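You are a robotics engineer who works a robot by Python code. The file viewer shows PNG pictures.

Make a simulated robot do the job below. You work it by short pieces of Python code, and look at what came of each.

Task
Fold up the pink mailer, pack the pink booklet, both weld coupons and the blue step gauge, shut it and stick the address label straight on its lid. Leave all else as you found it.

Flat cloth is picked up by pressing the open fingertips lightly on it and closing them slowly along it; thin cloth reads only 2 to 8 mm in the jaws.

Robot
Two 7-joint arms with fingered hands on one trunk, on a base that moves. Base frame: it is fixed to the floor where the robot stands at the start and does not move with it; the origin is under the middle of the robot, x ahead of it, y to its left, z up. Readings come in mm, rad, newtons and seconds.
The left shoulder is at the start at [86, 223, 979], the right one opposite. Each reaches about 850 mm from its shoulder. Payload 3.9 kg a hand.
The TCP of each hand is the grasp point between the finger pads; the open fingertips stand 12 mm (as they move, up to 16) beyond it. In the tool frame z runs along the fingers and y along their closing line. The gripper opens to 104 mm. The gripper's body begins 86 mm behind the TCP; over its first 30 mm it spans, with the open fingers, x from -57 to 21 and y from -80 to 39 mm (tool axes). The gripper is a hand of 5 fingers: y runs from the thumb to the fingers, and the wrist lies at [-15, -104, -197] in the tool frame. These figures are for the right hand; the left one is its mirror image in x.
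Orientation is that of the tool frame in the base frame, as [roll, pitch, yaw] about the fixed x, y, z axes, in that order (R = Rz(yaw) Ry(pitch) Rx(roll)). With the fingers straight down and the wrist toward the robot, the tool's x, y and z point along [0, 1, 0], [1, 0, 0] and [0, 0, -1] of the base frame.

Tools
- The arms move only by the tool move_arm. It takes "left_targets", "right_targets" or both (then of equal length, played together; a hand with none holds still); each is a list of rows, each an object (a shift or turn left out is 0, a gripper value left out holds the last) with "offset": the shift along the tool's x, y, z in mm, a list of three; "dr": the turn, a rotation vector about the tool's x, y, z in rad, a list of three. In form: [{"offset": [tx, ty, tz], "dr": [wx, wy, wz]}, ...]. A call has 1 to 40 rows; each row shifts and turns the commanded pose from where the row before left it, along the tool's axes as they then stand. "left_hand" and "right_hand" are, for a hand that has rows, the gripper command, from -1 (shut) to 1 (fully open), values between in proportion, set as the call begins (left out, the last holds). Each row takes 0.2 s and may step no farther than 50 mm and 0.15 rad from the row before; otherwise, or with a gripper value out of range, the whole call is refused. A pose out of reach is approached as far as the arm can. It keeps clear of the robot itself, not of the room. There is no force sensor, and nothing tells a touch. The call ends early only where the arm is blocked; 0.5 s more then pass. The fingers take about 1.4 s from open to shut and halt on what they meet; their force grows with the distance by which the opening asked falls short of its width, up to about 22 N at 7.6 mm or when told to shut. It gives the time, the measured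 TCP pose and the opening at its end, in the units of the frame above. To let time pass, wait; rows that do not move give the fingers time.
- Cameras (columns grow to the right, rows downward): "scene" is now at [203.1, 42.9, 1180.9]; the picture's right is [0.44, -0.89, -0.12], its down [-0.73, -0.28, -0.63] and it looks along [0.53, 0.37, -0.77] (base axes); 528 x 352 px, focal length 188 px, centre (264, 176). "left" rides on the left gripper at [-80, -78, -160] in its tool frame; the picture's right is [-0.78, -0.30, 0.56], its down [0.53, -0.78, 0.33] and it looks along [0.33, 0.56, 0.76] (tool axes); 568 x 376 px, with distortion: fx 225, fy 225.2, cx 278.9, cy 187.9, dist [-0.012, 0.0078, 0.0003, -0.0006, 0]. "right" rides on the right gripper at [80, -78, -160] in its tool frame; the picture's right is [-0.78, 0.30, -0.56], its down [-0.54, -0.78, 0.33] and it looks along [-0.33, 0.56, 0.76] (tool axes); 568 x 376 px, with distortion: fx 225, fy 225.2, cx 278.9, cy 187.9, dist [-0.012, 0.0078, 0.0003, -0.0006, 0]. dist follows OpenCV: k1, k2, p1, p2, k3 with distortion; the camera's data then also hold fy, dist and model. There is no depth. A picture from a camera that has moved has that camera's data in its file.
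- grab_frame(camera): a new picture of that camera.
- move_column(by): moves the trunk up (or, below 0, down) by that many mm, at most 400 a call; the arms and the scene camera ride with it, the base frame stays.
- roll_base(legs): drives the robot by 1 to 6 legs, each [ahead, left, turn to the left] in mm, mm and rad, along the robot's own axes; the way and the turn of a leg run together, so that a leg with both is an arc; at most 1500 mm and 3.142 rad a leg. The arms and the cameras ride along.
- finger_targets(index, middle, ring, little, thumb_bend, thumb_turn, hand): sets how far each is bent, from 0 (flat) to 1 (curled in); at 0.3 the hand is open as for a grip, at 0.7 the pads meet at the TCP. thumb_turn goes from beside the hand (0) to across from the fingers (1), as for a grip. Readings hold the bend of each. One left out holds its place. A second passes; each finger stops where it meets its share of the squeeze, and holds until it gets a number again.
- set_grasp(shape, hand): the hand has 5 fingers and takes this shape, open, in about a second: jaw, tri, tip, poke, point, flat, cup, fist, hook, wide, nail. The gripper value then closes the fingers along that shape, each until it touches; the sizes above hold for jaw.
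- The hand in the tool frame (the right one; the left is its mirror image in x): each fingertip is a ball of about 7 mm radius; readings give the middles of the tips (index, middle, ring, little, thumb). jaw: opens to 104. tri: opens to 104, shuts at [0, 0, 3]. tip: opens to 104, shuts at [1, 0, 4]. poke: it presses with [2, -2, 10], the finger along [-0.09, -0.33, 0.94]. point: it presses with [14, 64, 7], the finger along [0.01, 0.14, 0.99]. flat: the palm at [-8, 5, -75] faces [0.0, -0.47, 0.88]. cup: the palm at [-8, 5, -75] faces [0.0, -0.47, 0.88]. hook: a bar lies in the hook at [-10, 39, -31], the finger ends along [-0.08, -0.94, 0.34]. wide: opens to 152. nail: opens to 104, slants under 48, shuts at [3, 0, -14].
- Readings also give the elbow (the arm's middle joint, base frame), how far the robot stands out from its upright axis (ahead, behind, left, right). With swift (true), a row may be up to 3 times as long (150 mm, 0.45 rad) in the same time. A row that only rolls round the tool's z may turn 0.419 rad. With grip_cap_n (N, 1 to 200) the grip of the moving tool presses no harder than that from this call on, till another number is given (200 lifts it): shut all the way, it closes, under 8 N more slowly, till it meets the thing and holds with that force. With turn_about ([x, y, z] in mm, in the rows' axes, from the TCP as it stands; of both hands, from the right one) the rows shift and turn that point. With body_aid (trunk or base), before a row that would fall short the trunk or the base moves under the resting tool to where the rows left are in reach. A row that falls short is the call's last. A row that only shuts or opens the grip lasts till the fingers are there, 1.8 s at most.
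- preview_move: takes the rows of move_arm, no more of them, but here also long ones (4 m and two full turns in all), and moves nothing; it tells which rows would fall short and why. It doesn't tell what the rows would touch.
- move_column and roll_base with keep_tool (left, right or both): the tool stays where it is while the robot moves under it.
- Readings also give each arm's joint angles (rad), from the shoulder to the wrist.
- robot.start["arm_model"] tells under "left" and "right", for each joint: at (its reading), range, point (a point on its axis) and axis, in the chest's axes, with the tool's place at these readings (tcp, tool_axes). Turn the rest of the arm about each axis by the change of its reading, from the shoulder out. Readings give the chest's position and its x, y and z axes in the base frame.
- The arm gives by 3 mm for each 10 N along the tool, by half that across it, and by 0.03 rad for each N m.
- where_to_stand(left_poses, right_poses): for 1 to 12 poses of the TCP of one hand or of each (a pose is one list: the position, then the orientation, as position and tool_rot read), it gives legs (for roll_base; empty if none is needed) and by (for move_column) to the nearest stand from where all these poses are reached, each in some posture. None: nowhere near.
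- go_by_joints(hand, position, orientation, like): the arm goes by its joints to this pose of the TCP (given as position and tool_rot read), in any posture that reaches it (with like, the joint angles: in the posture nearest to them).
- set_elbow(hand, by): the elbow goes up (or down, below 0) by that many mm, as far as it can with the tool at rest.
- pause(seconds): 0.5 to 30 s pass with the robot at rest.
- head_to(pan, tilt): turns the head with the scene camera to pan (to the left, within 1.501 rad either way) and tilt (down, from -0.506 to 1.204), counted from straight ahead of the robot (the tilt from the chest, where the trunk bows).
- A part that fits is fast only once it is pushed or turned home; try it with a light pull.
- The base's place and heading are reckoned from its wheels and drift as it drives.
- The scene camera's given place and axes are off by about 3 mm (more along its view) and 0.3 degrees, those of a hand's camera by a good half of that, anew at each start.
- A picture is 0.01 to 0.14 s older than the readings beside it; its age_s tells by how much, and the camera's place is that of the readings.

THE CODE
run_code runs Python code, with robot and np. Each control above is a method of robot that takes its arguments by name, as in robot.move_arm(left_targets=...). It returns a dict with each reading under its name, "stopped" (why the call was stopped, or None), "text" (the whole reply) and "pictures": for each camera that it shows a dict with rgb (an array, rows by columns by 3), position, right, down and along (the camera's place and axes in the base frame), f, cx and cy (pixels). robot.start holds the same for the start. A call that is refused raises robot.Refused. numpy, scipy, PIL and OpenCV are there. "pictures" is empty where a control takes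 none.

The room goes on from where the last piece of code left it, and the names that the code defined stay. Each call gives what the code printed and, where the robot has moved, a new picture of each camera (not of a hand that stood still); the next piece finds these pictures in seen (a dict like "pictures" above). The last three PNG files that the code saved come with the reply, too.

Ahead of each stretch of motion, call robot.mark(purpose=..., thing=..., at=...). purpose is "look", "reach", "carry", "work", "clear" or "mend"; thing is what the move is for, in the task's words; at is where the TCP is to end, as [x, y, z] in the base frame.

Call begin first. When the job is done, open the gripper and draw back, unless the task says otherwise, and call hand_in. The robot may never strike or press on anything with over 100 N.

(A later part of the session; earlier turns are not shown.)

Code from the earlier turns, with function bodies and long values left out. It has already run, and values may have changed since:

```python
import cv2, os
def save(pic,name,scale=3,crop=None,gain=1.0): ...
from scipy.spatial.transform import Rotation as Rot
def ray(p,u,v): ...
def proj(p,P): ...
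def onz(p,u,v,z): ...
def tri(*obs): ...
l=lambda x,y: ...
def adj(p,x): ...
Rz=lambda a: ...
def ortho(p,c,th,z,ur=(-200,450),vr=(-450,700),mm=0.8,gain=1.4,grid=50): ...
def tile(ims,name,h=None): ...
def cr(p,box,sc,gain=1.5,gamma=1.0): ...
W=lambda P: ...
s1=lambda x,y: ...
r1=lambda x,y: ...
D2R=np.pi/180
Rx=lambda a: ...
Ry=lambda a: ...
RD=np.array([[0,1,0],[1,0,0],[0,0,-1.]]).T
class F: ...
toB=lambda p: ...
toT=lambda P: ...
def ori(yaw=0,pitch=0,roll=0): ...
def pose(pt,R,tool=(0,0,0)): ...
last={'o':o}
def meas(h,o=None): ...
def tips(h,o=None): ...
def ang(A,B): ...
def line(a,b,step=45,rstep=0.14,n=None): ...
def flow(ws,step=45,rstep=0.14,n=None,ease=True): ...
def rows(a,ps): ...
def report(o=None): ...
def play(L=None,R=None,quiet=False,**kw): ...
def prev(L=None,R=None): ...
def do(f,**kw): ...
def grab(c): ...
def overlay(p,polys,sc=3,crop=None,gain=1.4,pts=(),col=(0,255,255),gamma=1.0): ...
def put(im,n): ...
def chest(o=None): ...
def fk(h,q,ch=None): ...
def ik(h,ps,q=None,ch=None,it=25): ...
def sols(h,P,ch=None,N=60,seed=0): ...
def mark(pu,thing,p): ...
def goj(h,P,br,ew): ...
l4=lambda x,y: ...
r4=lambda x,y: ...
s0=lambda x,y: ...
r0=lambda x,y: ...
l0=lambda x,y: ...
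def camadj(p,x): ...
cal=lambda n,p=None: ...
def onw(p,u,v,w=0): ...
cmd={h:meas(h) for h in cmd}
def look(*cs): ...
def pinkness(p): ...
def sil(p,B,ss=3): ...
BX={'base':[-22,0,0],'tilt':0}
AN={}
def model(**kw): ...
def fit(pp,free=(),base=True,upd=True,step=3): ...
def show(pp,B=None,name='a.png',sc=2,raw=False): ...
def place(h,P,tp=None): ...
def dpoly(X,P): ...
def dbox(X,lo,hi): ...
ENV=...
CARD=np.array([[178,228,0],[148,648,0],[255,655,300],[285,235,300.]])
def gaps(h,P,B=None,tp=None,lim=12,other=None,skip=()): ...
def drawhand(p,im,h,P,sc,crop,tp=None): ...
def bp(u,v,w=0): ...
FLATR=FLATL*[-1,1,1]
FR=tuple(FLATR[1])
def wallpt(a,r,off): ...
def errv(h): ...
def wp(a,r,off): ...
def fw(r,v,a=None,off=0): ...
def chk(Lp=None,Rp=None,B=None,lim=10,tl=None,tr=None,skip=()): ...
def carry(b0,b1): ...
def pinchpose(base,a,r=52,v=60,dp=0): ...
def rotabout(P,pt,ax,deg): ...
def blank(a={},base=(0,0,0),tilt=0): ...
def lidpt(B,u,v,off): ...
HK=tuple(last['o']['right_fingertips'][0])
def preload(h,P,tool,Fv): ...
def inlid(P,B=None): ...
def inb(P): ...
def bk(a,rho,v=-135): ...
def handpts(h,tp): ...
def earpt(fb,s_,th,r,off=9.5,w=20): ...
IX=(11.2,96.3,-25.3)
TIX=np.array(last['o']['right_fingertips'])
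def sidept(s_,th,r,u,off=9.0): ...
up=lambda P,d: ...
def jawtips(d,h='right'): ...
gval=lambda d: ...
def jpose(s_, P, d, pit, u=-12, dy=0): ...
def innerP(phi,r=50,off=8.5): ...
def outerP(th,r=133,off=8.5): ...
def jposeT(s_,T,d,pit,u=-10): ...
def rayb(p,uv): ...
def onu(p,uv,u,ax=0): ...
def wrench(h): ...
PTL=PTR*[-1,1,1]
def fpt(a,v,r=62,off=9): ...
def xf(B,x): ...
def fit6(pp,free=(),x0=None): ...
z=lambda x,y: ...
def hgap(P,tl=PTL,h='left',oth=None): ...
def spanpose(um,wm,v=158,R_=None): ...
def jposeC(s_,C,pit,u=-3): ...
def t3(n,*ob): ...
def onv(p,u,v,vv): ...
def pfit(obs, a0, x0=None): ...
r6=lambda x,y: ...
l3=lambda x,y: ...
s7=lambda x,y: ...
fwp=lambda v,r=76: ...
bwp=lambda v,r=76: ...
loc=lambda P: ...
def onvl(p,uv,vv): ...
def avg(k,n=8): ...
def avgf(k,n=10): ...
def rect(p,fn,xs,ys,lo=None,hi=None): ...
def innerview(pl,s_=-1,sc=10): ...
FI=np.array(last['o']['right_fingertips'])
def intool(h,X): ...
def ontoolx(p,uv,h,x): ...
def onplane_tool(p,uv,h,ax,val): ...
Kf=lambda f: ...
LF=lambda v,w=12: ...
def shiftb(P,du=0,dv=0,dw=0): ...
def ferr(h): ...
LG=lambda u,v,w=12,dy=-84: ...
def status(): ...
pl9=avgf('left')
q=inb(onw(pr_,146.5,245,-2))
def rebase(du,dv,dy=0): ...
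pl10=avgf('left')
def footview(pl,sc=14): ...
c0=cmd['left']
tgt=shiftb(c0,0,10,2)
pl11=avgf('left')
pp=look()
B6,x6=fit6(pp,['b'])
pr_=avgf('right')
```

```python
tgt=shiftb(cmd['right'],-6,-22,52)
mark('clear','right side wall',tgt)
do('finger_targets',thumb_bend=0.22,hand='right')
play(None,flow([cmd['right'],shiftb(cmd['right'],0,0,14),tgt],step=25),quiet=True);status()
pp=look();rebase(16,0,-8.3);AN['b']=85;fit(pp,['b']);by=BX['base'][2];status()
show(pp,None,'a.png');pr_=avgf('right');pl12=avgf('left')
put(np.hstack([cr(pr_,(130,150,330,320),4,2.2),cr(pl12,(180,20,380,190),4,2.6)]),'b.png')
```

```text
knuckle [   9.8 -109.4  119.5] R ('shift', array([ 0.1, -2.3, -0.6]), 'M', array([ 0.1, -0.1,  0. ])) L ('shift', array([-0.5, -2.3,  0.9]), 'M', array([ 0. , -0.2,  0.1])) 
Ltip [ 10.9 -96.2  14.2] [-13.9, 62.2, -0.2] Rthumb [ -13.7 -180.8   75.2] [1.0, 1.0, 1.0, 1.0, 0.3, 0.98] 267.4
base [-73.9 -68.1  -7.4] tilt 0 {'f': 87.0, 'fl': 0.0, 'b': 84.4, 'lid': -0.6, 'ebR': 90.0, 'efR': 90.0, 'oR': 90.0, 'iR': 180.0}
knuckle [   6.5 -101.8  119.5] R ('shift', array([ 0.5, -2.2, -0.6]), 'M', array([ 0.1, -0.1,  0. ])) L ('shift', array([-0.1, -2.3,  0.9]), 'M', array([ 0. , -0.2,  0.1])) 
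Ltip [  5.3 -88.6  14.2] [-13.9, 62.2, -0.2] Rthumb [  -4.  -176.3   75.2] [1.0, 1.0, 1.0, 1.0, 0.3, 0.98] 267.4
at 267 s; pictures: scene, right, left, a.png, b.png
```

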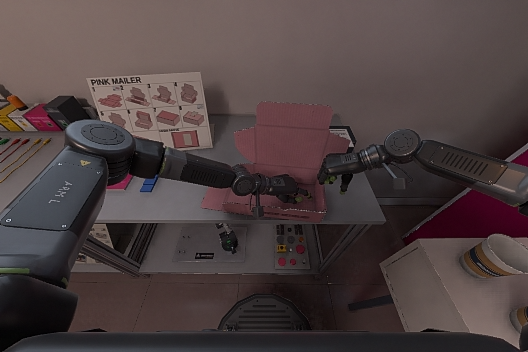

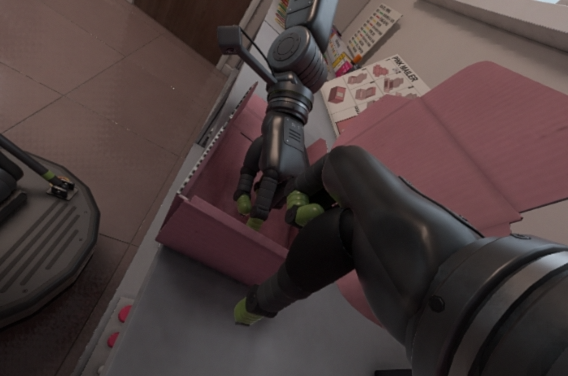

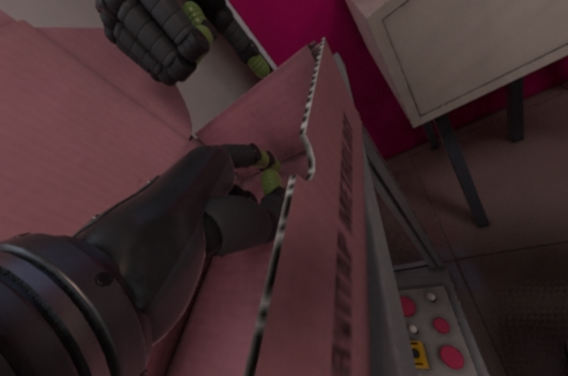

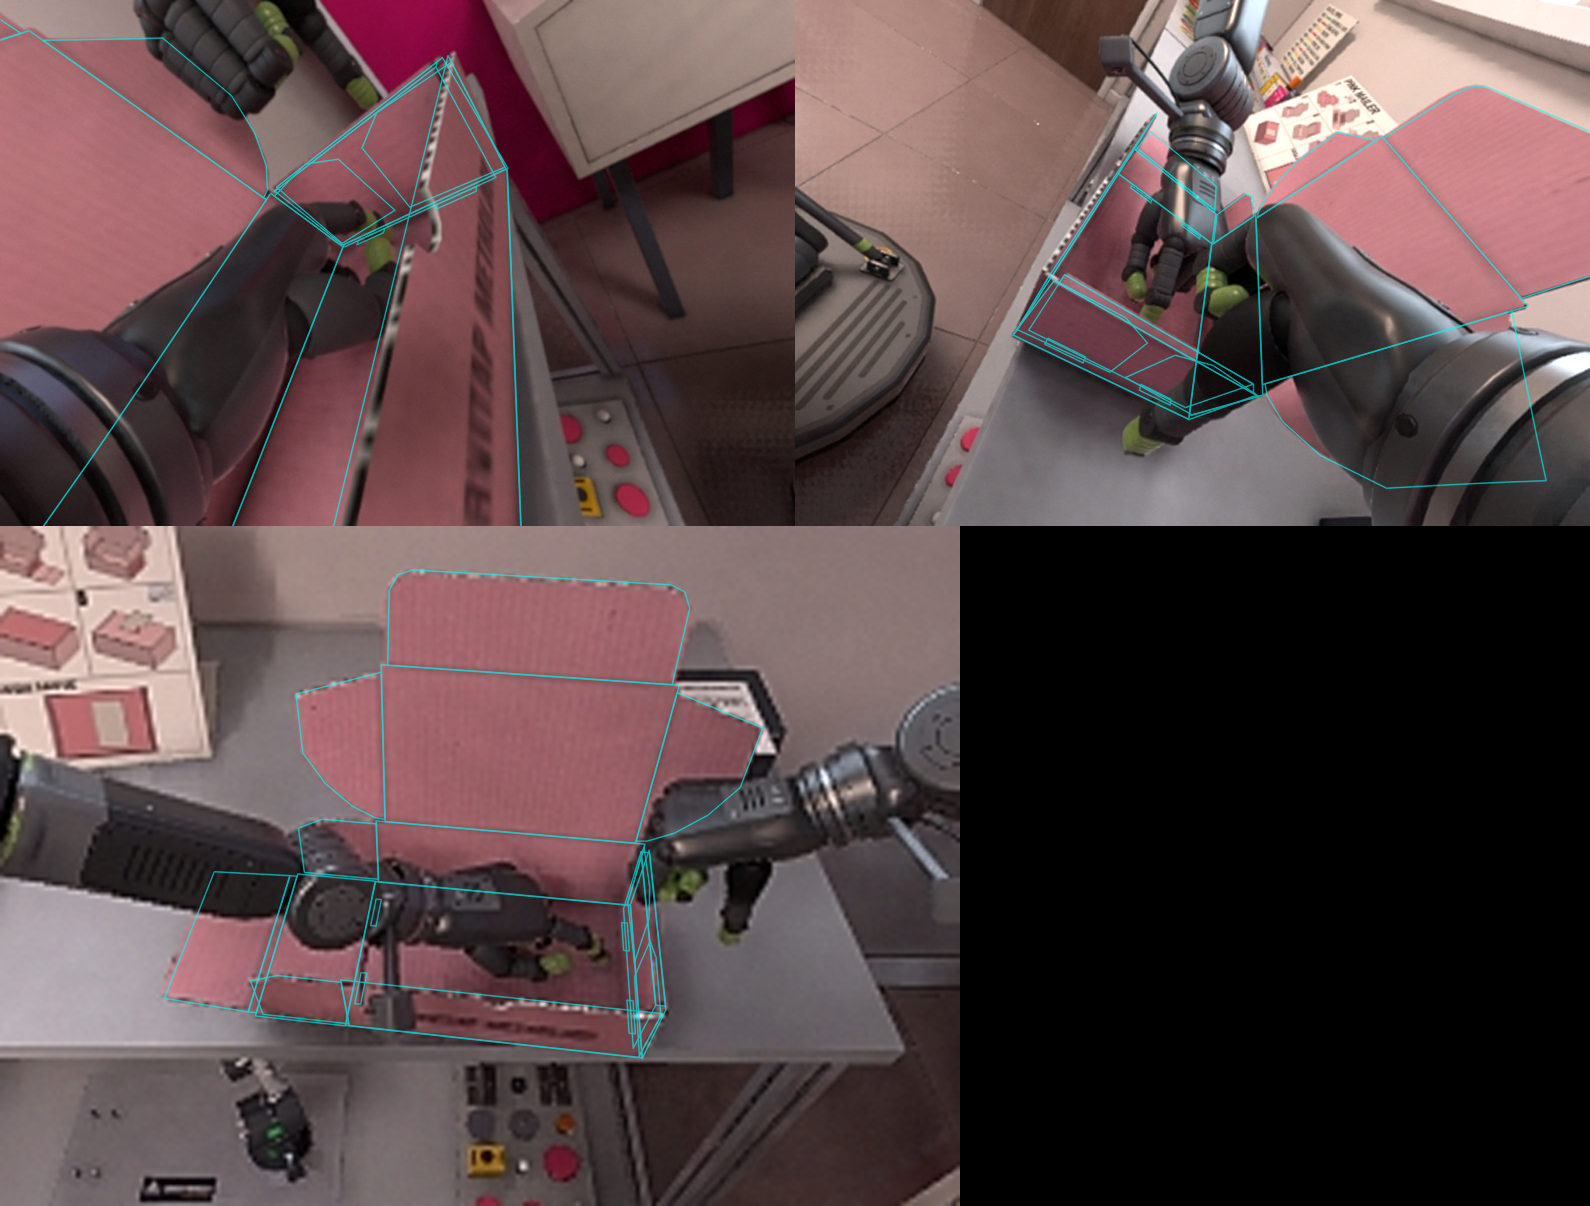

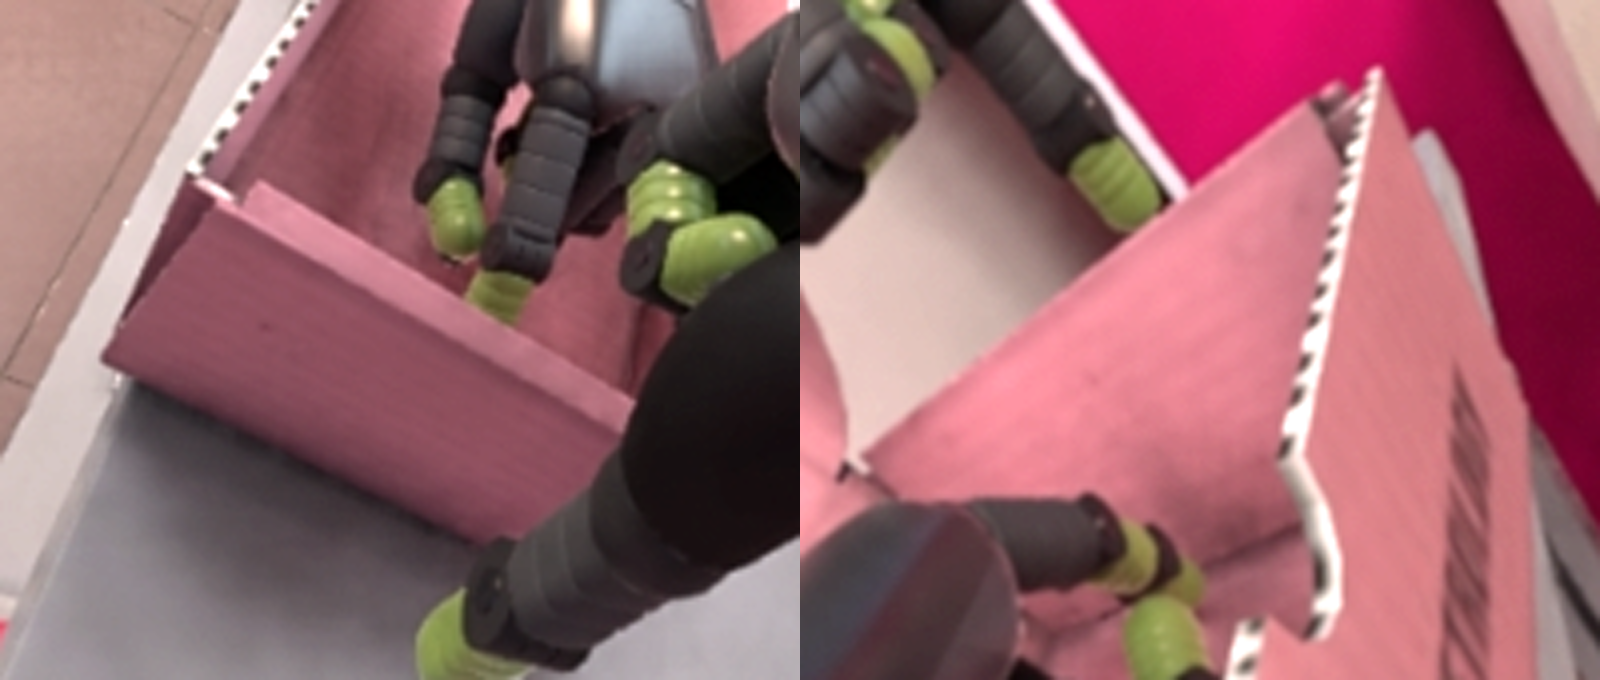

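```python
def wallview(pl,s_=-1,sc=6):
    xs=np.arange(85,-90,-1/sc) if s_<0 else np.arange(-90,85,1/sc);ys=np.arange(88,-14,-1/sc)
    im=np.ascontiguousarray(rect(pl,lambda a,b:np.c_[a,np.full_like(a,s_*112.),b],xs,ys,20,150))
    for w in range(-10,90,10):
        y=int((88-w)*sc);cv2.line(im,(0,y),(15,y),(0,255,255),1);cv2.putText(im,str(w),(18,y+4),0,0.4,(0,255,255))
    return im
put(wallview(pl12),'a.png')
print('FLATR',FLATR,'FR',FR,'IX',IX,'TIX',TIX,'HK',HK)
def desc(P):
    R=Rz(-BX['base'][2]*D2R)@P[1]@RD.T;e=Rot.from_matrix(R).as_euler('ZXY',degrees=True);return inb(P[0]).round(0),'yaw,roll,pitch',(e*[1,1,-1]).round(0)
for n in('HB','HA','HC'): print(n,desc(globals()[n]))
print(ENV,CARD)
```

```text
FLATR [[ 11.2  96.3 -25.3]
 [-10.7 106.8 -19.4]
 [-32.6  94.2 -19.6]
 [-55.   76.  -36.7]
 [ 39.9  56.9 -47.5]] FR (np.float64(-10.7), np.float64(106.8), np.float64(-19.4)) IX (11.2, 96.3, -25.3) TIX [[ 11.2  96.3 -25.3]
 [ -8.5  -6.7 -57.3]
 [-25.5  -9.7 -62.7]
 [-37.4 -10.2 -66.6]
 [ 17.8  31.8 -27.4]] HK (7.5, 33.3, -17.0)
HB (array([-94., 183., -25.]), 'yaw,roll,pitch', array([-79.,   7.,   6.]))
HA (array([-116.,  237.,  -31.]), 'yaw,roll,pitch', array([-50.,   0.,   9.]))
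HC (array([-126.,  249.,  -45.]), 'yaw,roll,pitch', array([-50.,   0.,   4.]))
{'table': ((-154, -387, -35), (480, 830, -2)), 'disp': ((115, -380, 0), (265, -250, 78)), 'desk': ((-900, -1000, -200), (-215, -435, 8)), 'cups': ((-462, -630, 0), (-253, -515, 112))} [[178. 228.   0.]
 [148. 648.   0.]
 [255. 655. 300.]
 [285. 235. 300.]]
at 267 s; pictures: a.png
```

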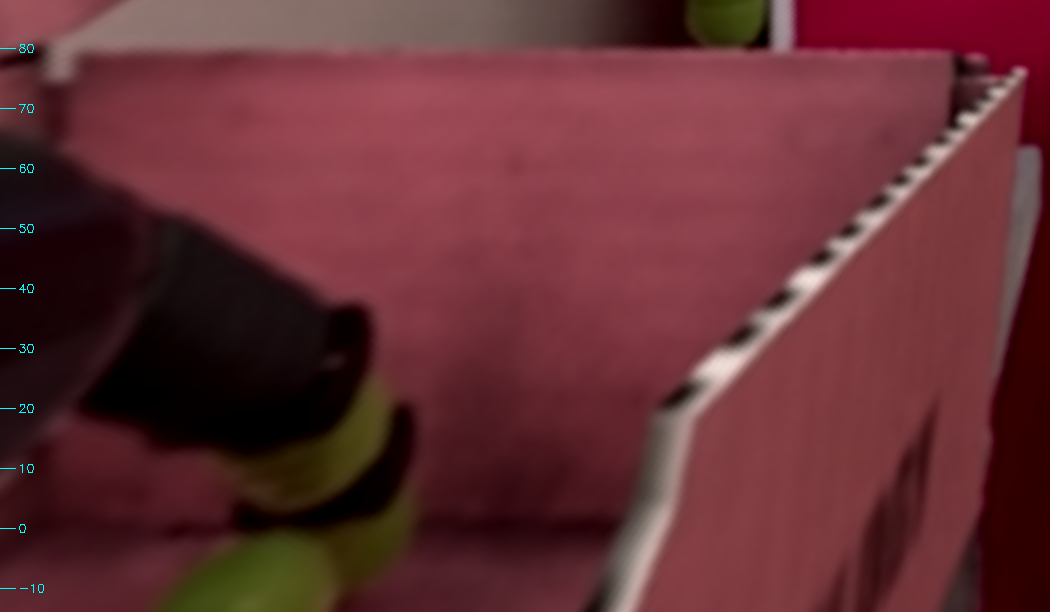

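```python
AN.update(f=86,b=85,ebL=0,efL=0)
def mingap(h,P,B,tp,skip=()):
    X,r,N=place(h,P,tp);best=(99,'')
    obs={k:dpoly(X,Q) for k,Q in B.items() if not k.startswith('slot')};obs.update({k:dbox(X,*b) for k,b in ENV.items()});obs['card']=dpoly(X,CARD)
    for k,d in obs.items():
        d=d-r
        for kk,nn in skip:
            if k==kk: d=np.where(np.array([n.startswith(nn) for n in N]),99,d)
        i=d.argmin()
        if d[i]<best[0]: best=(round(d[i]),k+'-'+N[i])
    return best
def earP(fb,th,yw,pit=15,ro=0,r=58,w=20,off=9.5):
    p=earpt(fb,1,th,r,off,w)
    if fb>0: p=p+Rz(BX['base'][2]*D2R)@np.array([w/np.tan(AN['b']*D2R),0,0])
    return pose(p,ori(BX['base'][2]+yw,pit,ro),PTL[0])
for fb,nm in((1,'ebL'),(-1,'efL')):
  for th in(0,30,60,90,110,130):
    B=model(**{nm:th,**({'ebL':88} if fb<0 else {})})
    print(nm,th,[(yw,)+mingap('left',earP(fb,th,yw),B,PTL,[(nm,'i3'),('floor','i3'),('oL','i3'),('table','i3')]) for yw in(-120,-100,-80,-60,-40,-20)])
```

```text
ebL 0 [(-120, 0, 'card-wrist'), (-100, 3, 'ebL-i2'), (-80, -2, 'ebL-i2'), (-60, -6, 'ebL-i2'), (-40, -8, 'ebL-i2'), (-20, -5, 'ebL-i2')]
ebL 30 [(-120, 11, 'ebL-i2'), (-100, 9, 'ebL-i2'), (-80, 5, 'ebL-i2'), (-60, 1, 'ebL-i2'), (-40, -3, 'ebL-i2'), (-20, -7, 'ebL-i2')]
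ebL 60 [(-120, 13, 'ebL-i2'), (-100, 12, 'ebL-i2'), (-80, 10, 'ebL-i2'), (-60, 7, 'ebL-i2'), (-40, 4, 'ebL-i2'), (-20, -1, 'ebL-i2')]
ebL 90 [(-120, -3, 'wL-palm'), (-100, 13, 'ebL-i2'), (-80, 13, 'ebL-i2'), (-60, 12, 'ebL-i2'), (-40, 10, 'ebL-i2'), (-20, -11, 'efL-t1')]
ebL 110 [(-120, -11, 'wL-palm'), (-100, -1, 'wL-palm'), (-80, 13, 'ebL-i2'), (-60, 14, 'ebL-i2'), (-40, 9, 'efL-t1'), (-20, -10, 'efL-t1')]
ebL 130 [(-120, -14, 'wL-palm'), (-100, -9, 'wL-palm'), (-80, 4, 'wL-palm'), (-60, 14, 'ebL-i2'), (-40, 14, 'efL-t1'), (-20, -4, 'efL-t1')]
efL 0 [(-120, -7, 'efL-i2'), (-100, -3, 'efL-i2'), (-80, 1, 'efL-i2'), (-60, 5, 'efL-i2'), (-40, 8, 'efL-i2'), (-20, 11, 'efL-i2')]
efL 30 [(-120, -1, 'efL-i2'), (-100, 3, 'efL-i2'), (-80, 7, 'efL-i2'), (-60, 10, 'efL-i2'), (-40, 12, 'efL-i2'), (-20, 12, 'efL-i2')]
efL 60 [(-120, 6, 'efL-i2'), (-100, 9, 'efL-i2'), (-80, 12, 'efL-i2'), (-60, 13, 'efL-i2'), (-40, 12, 'efL-i2'), (-20, 11, 'efL-i2')]
efL 90 [(-120, 8, 'wL-palm'), (-100, 13, 'efL-i2'), (-80, 13, 'efL-i2'), (-60, 12, 'efL-i2'), (-40, 10, 'efL-i2'), (-20, 6, 'efL-i2')]
efL 110 [(-120, -8, 'ebL-l1'), (-100, 6, 'ebL-m1'), (-80, 13, 'efL-i2'), (-60, 10, 'efL-i2'), (-40, 7, 'efL-i2'), (-20, -4, 'efL-t2')]
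efL 130 [(-120, -7, 'ebL-r2'), (-100, -9, 'ebL-r1'), (-80, 6, 'ebL-r1'), (-60, 7, 'efL-i2'), (-40, -4, 'f-t2'), (-20, -8, 'efL-i1')]
at 267 s; pictures: none, as the robot has not moved
```

```python
LP=lambda u,v,w,yw,pit=15,ro=0:pose(bp(u,v,w),ori(BX['base'][2]+yw,pit,ro),PTL[0])
KQ=np.array([-10,26,-21.5]);FIA=FI.copy();FIA[4]=FLATR[4]
RP=lambda u,v,w,yw=65,pit=3:pose(bp(u,v,w),ori(BX['base'][2]+yw,pit),KQ)
E0=earP(1,0,-104,off=13)
pl_=flow([cmd['left'],LP(0,-55,36,-72,17),LP(2,120,40,-82),LP(35,206,30,-95),LP(88,208,23,-103),E0])
push=line(E0,(E0[0]+[-66,13,0],ori(by-104+12,15)),n=4)
Rh=RP(-22,-25,105)
pr=[cmd['right']]*3+flow([cmd['right'],Rh],n=7)
chk(pl_,pr,model(),7,tl=PTL,tr=FIA);print(len(pl_),len(pr));o=prev(pl_+push,pr)
print([q[0].round(2) for q in ik('left',pl_+push)][-1],[q[0].round(2) for q in ik('right',pr+[RP(-10,-25,0)])][-1])
print(mingap('right',RP(5,-25,0),model(),FIA,[('floor',''),('table','')]))
```

```text
10 ['L:ebL-i3 6']
11 ['L:ebL-i3 6']
12 10
left hand would fall short: row 10, 11 (row 10: the arm is stretched; short by 18.0 mm and 0.035 rad; another posture of the arm reaches the last pose; with body_aid the robot looks for a place from which the rows are in reach)
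left fingertips at the last pose, as now bent (base frame): [[448.0, 230.0, 903.0], [455.0, 314.0, 940.0], [469.0, 322.0, 945.0], [481.0, 325.0, 949.0], [437.0, 265.0, 921.0]]
right fingertips at the last pose, as now bent (base frame): [[417.0, -7.0, 1022.0], [431.0, -12.0, 1020.0], [446.0, -18.0, 1025.0], [457.0, -21.0, 1030.0], [411.0, -65.0, 961.0]]
[ 2.  -0.4 -1.6  0.   1.3 -1.9 -3. ] [ 1.   0.9 -1.4  1.9  1.1 -0.7  0.1]
(16, 'iR-wrist')
at 267 s; pictures: scene
```

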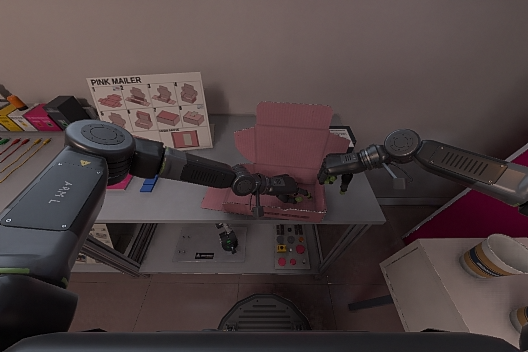

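```python
E0=earP(1,0,-82,off=17,r=57,w=24)
pl_=flow([cmd['left'],LP(0,-55,36,-72,17),LP(2,120,40,-78),LP(35,206,32,-80),LP(92,208,26,-82),E0])
push=line(E0,(E0[0]+[-69,13,0],ori(by-82+4,15)),n=4)
chk(pl_,pr,model(),7,tl=PTL,tr=FIA);print(len(pl_),len(pr));o=prev(pl_+push,pr)
print([q[0].round(2) for q in ik('left',pl_)][-1])
```

```text
11 ['L:ebL-i2 6']
12 10
every row is in reach
left fingertips at the last pose, as now bent (base frame): [[442.0, 231.0, 907.0], [428.0, 315.0, 944.0], [440.0, 325.0, 949.0], [450.0, 331.0, 953.0], [422.0, 263.0, 925.0]]
right fingertips at the last pose, as now bent (base frame): [[417.0, -7.0, 1022.0], [431.0, -12.0, 1020.0], [446.0, -18.0, 1025.0], [457.0, -21.0, 1030.0], [411.0, -65.0, 961.0]]
[ 1.1  0.4 -0.9  0.7  1.9 -1.4 -1.5]
at 267 s; pictures: scene
```

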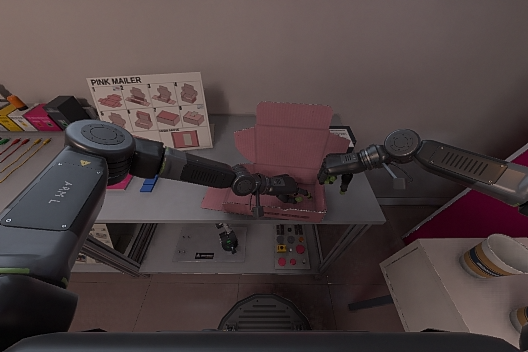

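```python
mark('reach','back left ear of the pink mailer',E0)
do('finger_targets',thumb_bend=0,thumb_turn=0,hand='right')
play(pl_,pr,quiet=True)
pp=look();fit(pp,['b']);print(inb(tips('left')[0]).round(1),last['o']['right_fingertips'])
show(pp,None,'a.png')
```

```text
base [-73.7 -66.2  -8.3] tilt 0 {'f': 86.0, 'fl': 0.0, 'b': 85.7, 'lid': -0.6, 'ebR': 90.0, 'efR': 90.0, 'oR': 90.0, 'iR': 180.0, 'ebL': 0.0, 'efL': 0.0}
[ 93.1 171.9  26.3] [[6.1, -5.9, -58.0], [-9.5, -6.8, -57.5], [-25.1, -8.2, -62.1], [-36.1, -8.9, -66.9], [106.6, -47.1, -90.0]]
at 272 s; pictures: scene, right, left, a.png
```

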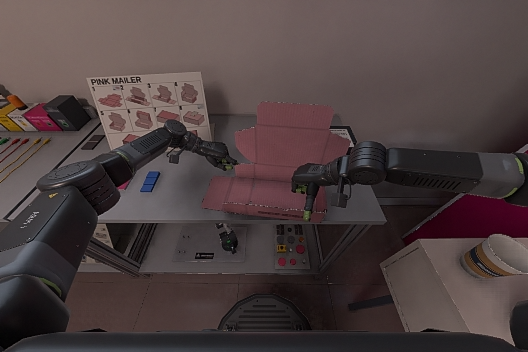

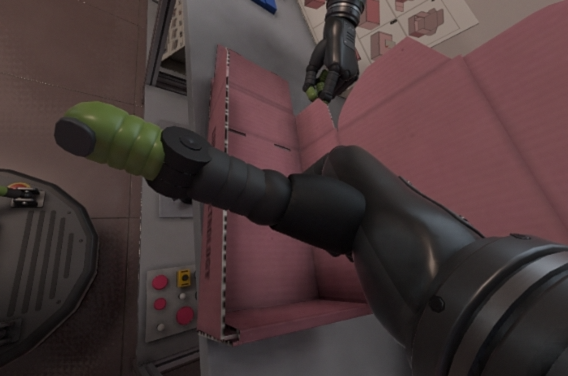

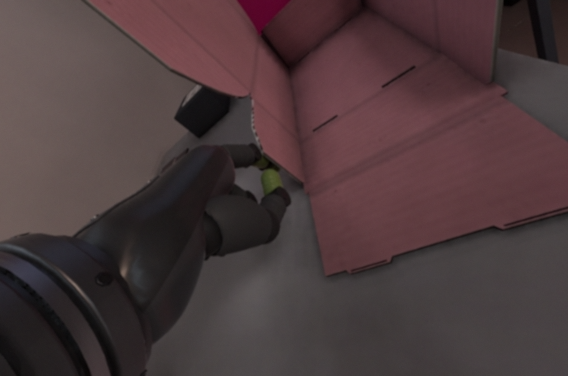

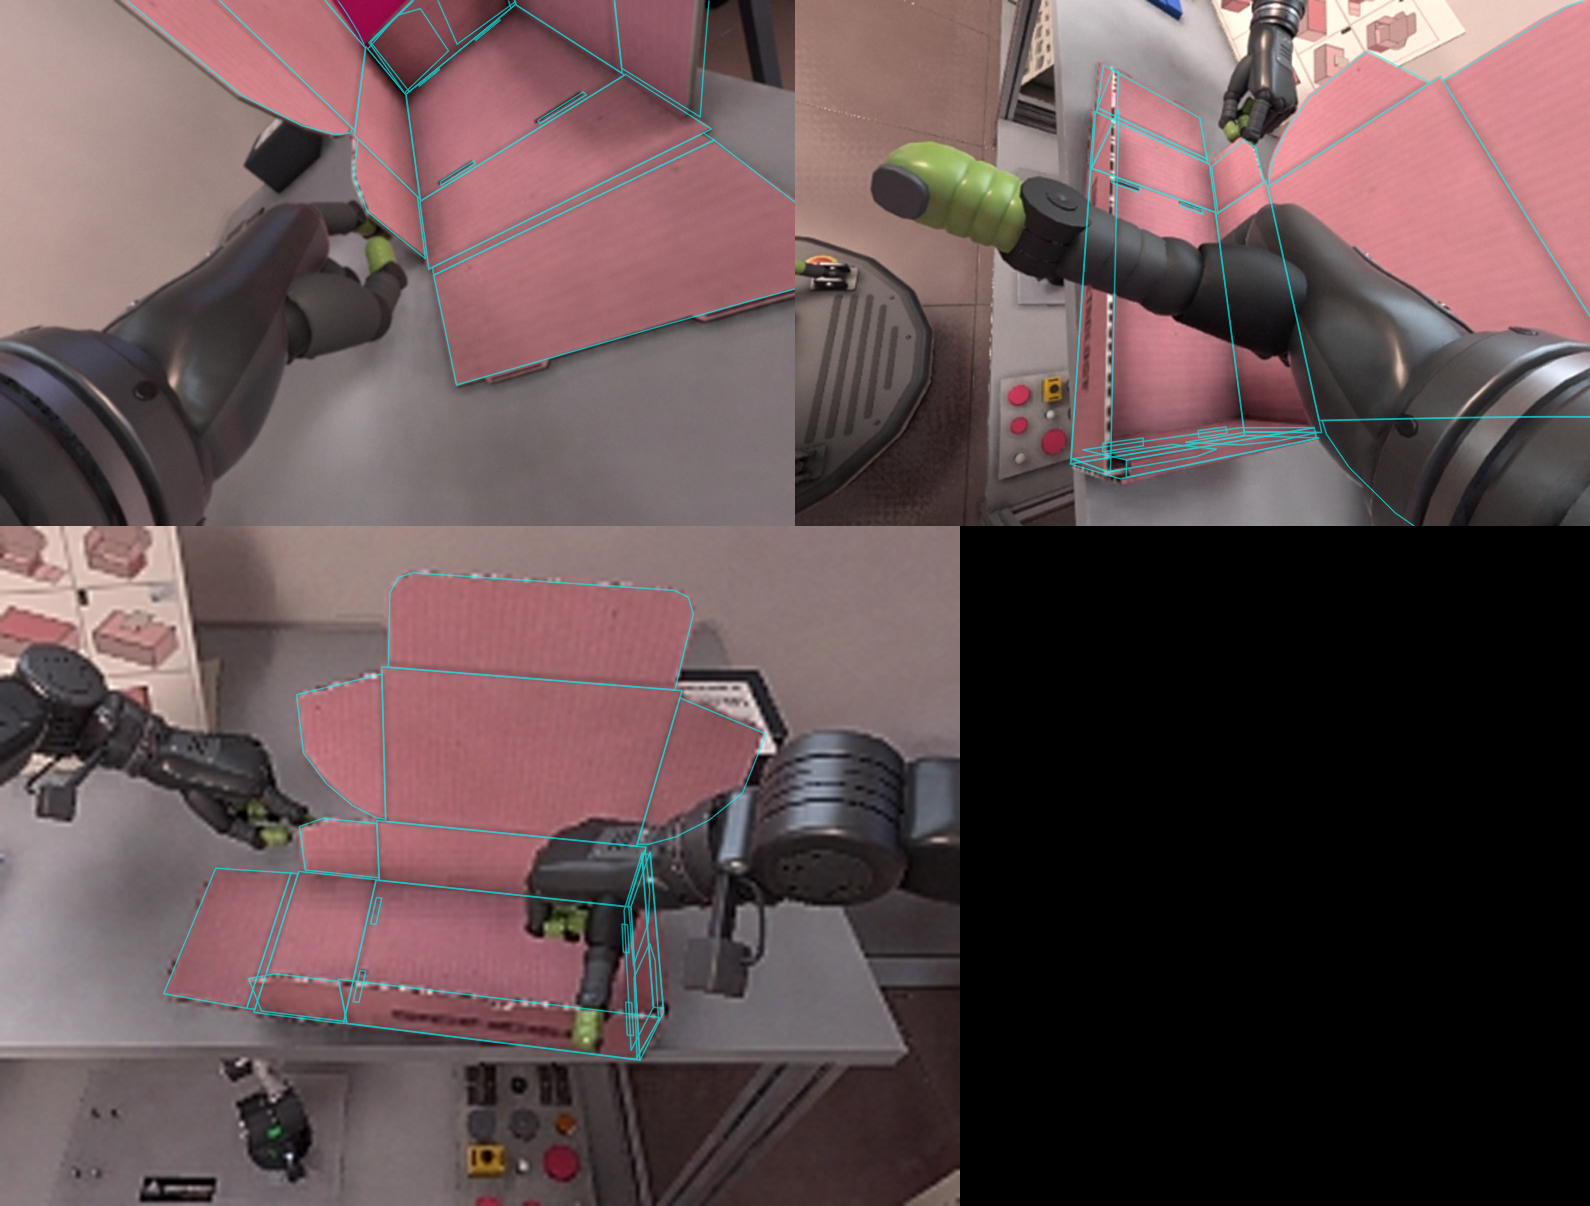

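```python
mark('work','pink mailer, left side out over the edge',push[-1])
play(push,None,quiet=True)
do('finger_targets',thumb_bend=0.65,hand='right');print(last['o']['right_fingertips'],last['o']['right_bend'])
pp=look();BX['base']=[-90,-62,6];fit(pp,['b']);fit(pp,['ebL'],base=True);by=BX['base'][2];print(inb(tips('left')[0]).round(1),bp(-78,188))
show(pp,None,'a.png')
```

```text
[[6.1, -5.9, -58.0], [-9.5, -6.8, -57.5], [-25.1, -8.2, -62.1], [-36.1, -8.9, -66.9], [95.0, 7.0, -63.7]] [1.0, 1.0, 1.0, 1.0, 0.42, 0.07]
base [-96.9 -73.5   4.3] tilt 0 {'f': 86.0, 'fl': 0.0, 'b': 85.4, 'lid': -0.6, 'ebR': 90.0, 'efR': 90.0, 'oR': 90.0, 'iR': 180.0, 'ebL': 0.0, 'efL': 0.0}
base [-97.  -73.7   4.3] tilt 0 {'f': 86.0, 'fl': 0.0, 'b': 85.4, 'lid': -0.6, 'ebR': 90.0, 'efR': 90.0, 'oR': 90.0, 'iR': 180.0, 'ebL': 3.5, 'efL': 0.0}
[ 87.5 170.3  25. ] [-188.9  107.9    0. ]
at 275 s; pictures: scene, right, left, a.png
```

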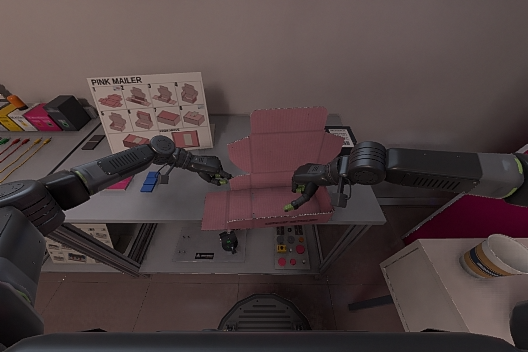

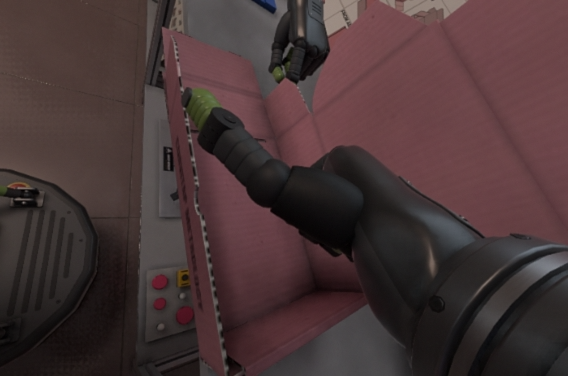

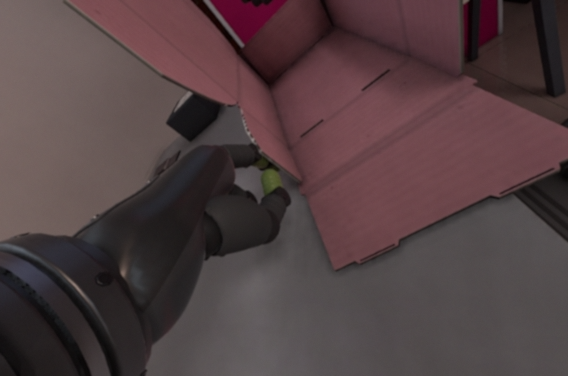

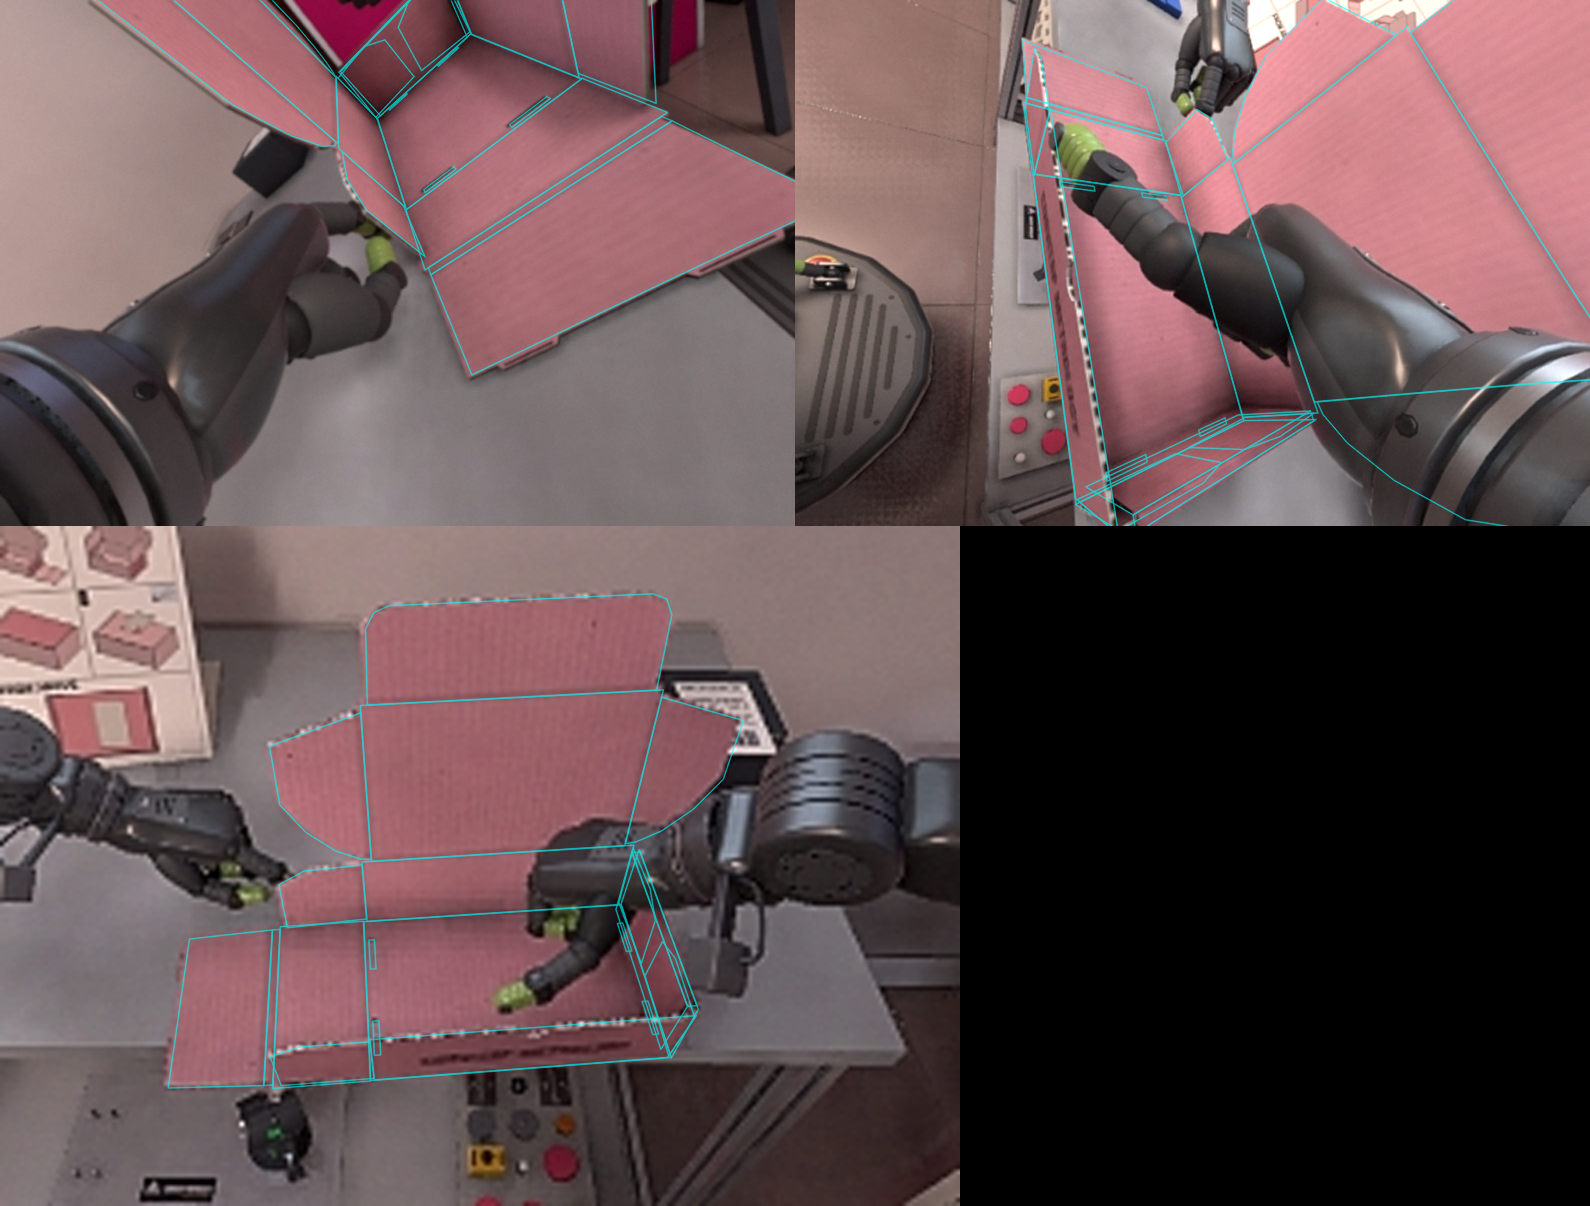

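```python
R1=RP(18,-35,48,55)
FIA=np.array(last['o']['right_fingertips']);pr=line(cmd['right'],R1,n=4);chk(None,pr,model(),8,tr=FIA)
mark('reach','floor of the pink mailer',RP(18,-35,0,55))
play(None,pr,quiet=True);FIA=np.array(last['o']['right_fingertips']);print(FIA[4],last['o']['right_bend'])
for yw in(45,55,65):
    P=RP(18,-35,0,yw);print(yw,mingap('right',P,model(),FIA,[('floor',''),('table','')]),inb(P[0]+P[1]@FIA[4]).round(0))
```

```text
3 ['R:f-t2 6']
[ 93.5  10.2 -64.3] [1.0, 1.0, 1.0, 1.0, 0.39, 0.14]
45 (3, 'f-t1') [-68.  25.  42.]
55 (-4, 'f-t2') [-77.  10.  42.]
65 (-8, 'f-t2') [-83.  -8.  42.]
at 276 s; pictures: scene, right
```

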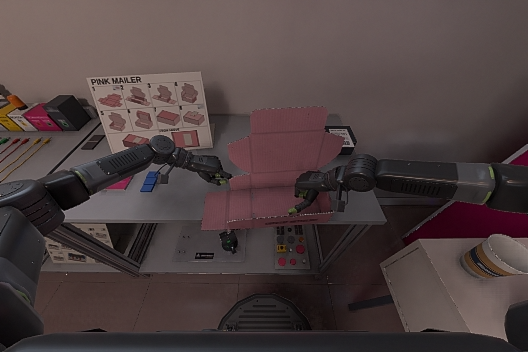

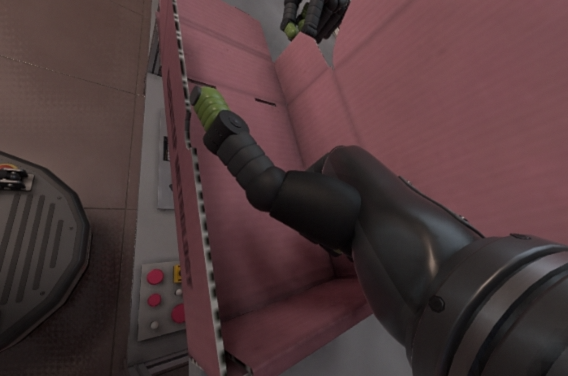

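```python
do('finger_targets',thumb_bend=1.0,hand='right');FIA=np.array(last['o']['right_fingertips']);print(FIA[4],last['o']['right_bend'],last['o']['time_s'])
for yw in(45,55,65):
    P=RP(12,-35,0,yw);print(yw,mingap('right',P,model(),FIA,[('floor',''),('table','')]),inb(P[0]+P[1]@FIA[4]).round(0))
```

```text
[ 47.6  43.8 -55.3] [1.0, 1.0, 1.0, 1.0, 0.96, 0.11] 277.1
45 (16, 'sR-palm') [-17.  17.  35.]
55 (15, 'iR-wrist') [-26.  11.  35.]
65 (13, 'sR-t1') [-33.   4.  35.]
at 277 s; pictures: scene, right
```

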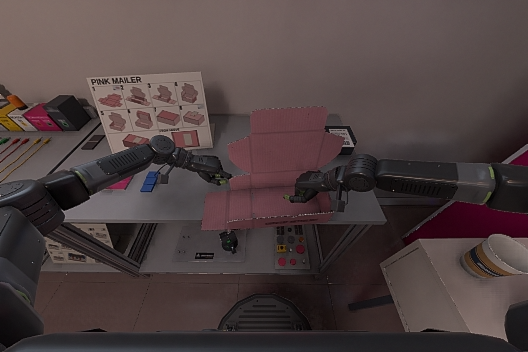

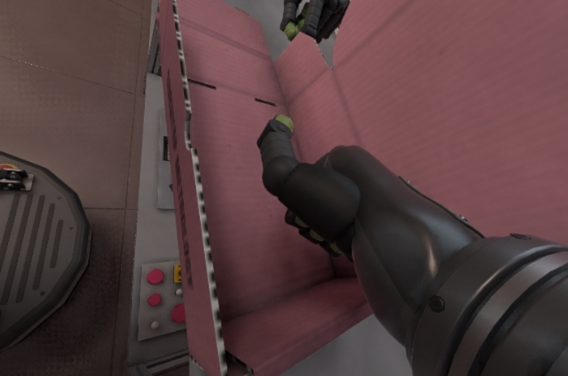

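```python
RF=RP(12,-32,0,55)
pr=line(cmd['right'],up(RF,4),n=3)+[up(RF,-4),up(RF,-9)]
arc=flow([cmd['left']]+[earP(1,t,y,w=22) for t,y in((18,-90),(36,-89),(55,-86),(75,-81),(95,-73),(113,-65),(131,-58))],step=22)
print(len(arc),[hgap(P,PTL,'left',place('right',RF,FIA))[0] for P in arc]);o=prev(arc)
mark('reach','floor of the pink mailer',RF)
play(None,pr,quiet=True);m=meas('right');print(inb(m[0]+m[1]@KQ).round(1),ferr('right'))
if 'short' not in o['text']:
    mark('work','back left ear of the pink mailer',arc[-1])
    play(arc,None,quiet=True)
pp=look();AN['ebL']=128;fit(pp,['b']);print(inb(tips('left')[0]).round(1),last['o']['left_fingertips'][0],ferr('right'));show(pp,None,'a.png')
```

```text
9 [177, 167, 153, 138, 123, 107, 93, 82, 77]
every row is in reach
left fingertips at the last pose, as now bent (base frame): [[424.0, 127.0, 905.0], [368.0, 192.0, 942.0], [372.0, 207.0, 947.0], [378.0, 217.0, 951.0], [390.0, 144.0, 923.0]]
[ 11.1 -32.2  -2.6] ('shift', array([-0.5, -0.6,  6.3]), 'M', array([-0.6, -0.5, -0. ]))
base [-96.1 -75.1   4.8] tilt 0 {'f': 86.0, 'fl': 0.0, 'b': 84.5, 'lid': -0.6, 'ebR': 90.0, 'efR': 90.0, 'oR': 90.0, 'iR': 180.0, 'ebL': 128.0, 'efL': 0.0}
[27.3 85.2 21.1] [-14.4, 62.5, -0.2] ('shift', array([1. , 1.7, 6.2]), 'M', array([-0.3, -0.6,  0.3]))
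at 282 s; pictures: scene, right, left, a.png
```

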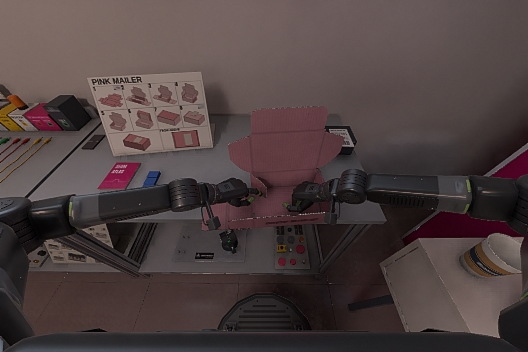

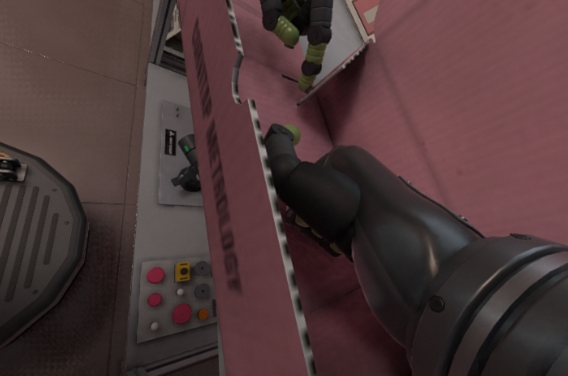

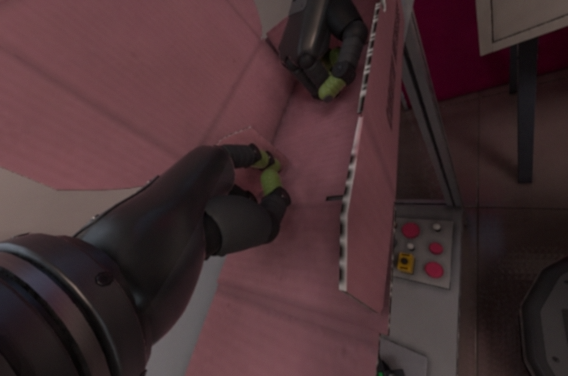

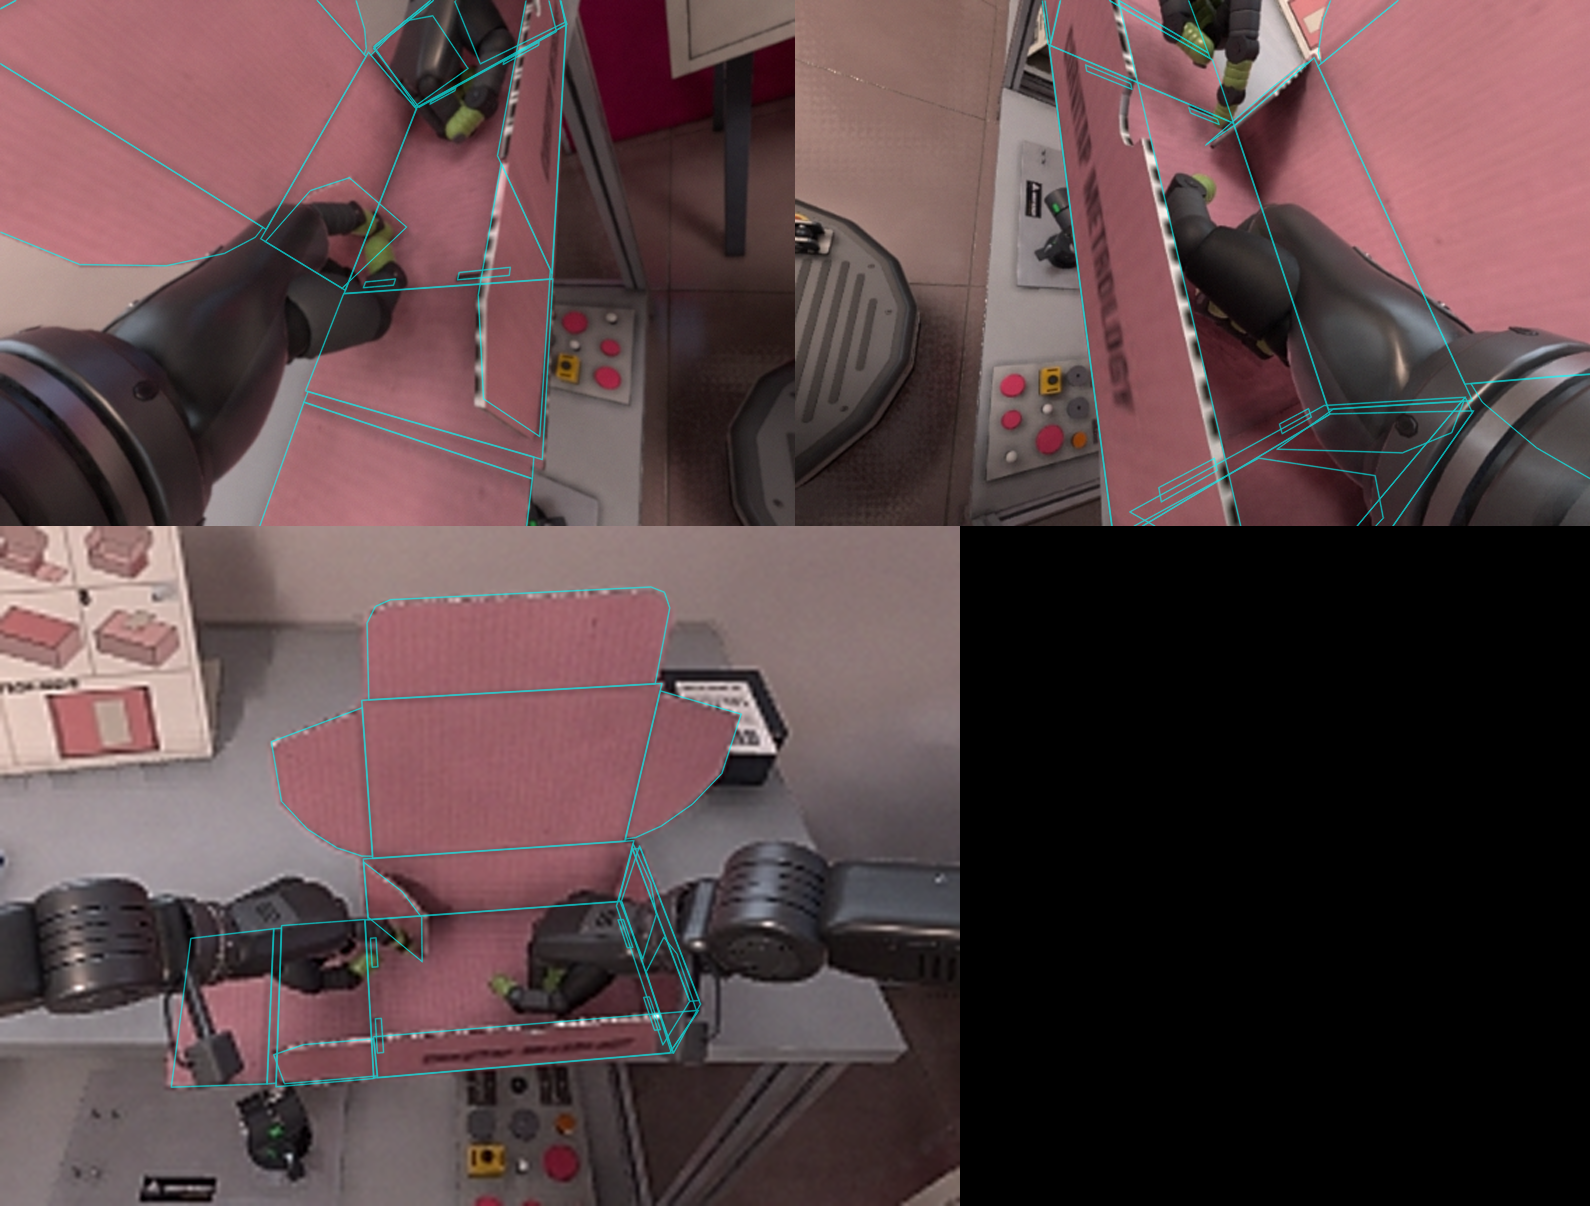

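```python
by=BX['base'][2];AN['ebL']=88
F0=earP(-1,0,-62,off=15,w=22)
p1=flow([cmd['left'],earP(1,100,-64,w=22),LP(8,150,24,-70),LP(-15,195,25,-70),LP(-58,211,25,-66),LP(-94,205,24,-62),F0],step=32)
arc=flow([F0]+[earP(-1,t,y,w=22) for t,y in((18,-62),(36,-62),(55,-63),(75,-64),(95,-65),(113,-66),(132,-68))],step=22)
chk(p1[2:],None,model(),8,tl=PTL,tr=FIA);o=prev(p1+arc);print(len(p1),len(arc))
if 'short' not in o['text']:
    mark('reach','front left ear of the pink mailer',F0);play(p1,None,quiet=True)
    mark('work','front left ear of the pink mailer',arc[-1]);play(arc,None,quiet=True)
pp=look();AN['efL']=129;fit(pp,['b']);print(inb(tips('left')[0]).round(1),last['o']['left_fingertips'][0],ferr('right'));show(pp,None,'a.png')
```

```text
7 ['L:efL-i3 8']
every row is in reach
left fingertips at the last pose, as now bent (base frame): [[373.0, 100.0, 905.0], [328.0, 173.0, 942.0], [335.0, 187.0, 947.0], [342.0, 196.0, 951.0], [342.0, 122.0, 923.0]]
10 9
base [-97.8 -75.5   5.1] tilt 0 {'f': 86.0, 'fl': 0.0, 'b': 85.6, 'lid': -0.6, 'ebR': 90.0, 'efR': 90.0, 'oR': 90.0, 'iR': 180.0, 'ebL': 88.0, 'efL': 129.0}
[-29.2  84.   22.1] [-13.8, 63.5, -0.8] ('shift', array([0.7, 2. , 7.5]), 'M', array([-0. , -0.9,  0.2]))
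at 287 s; pictures: scene, left, a.png
```

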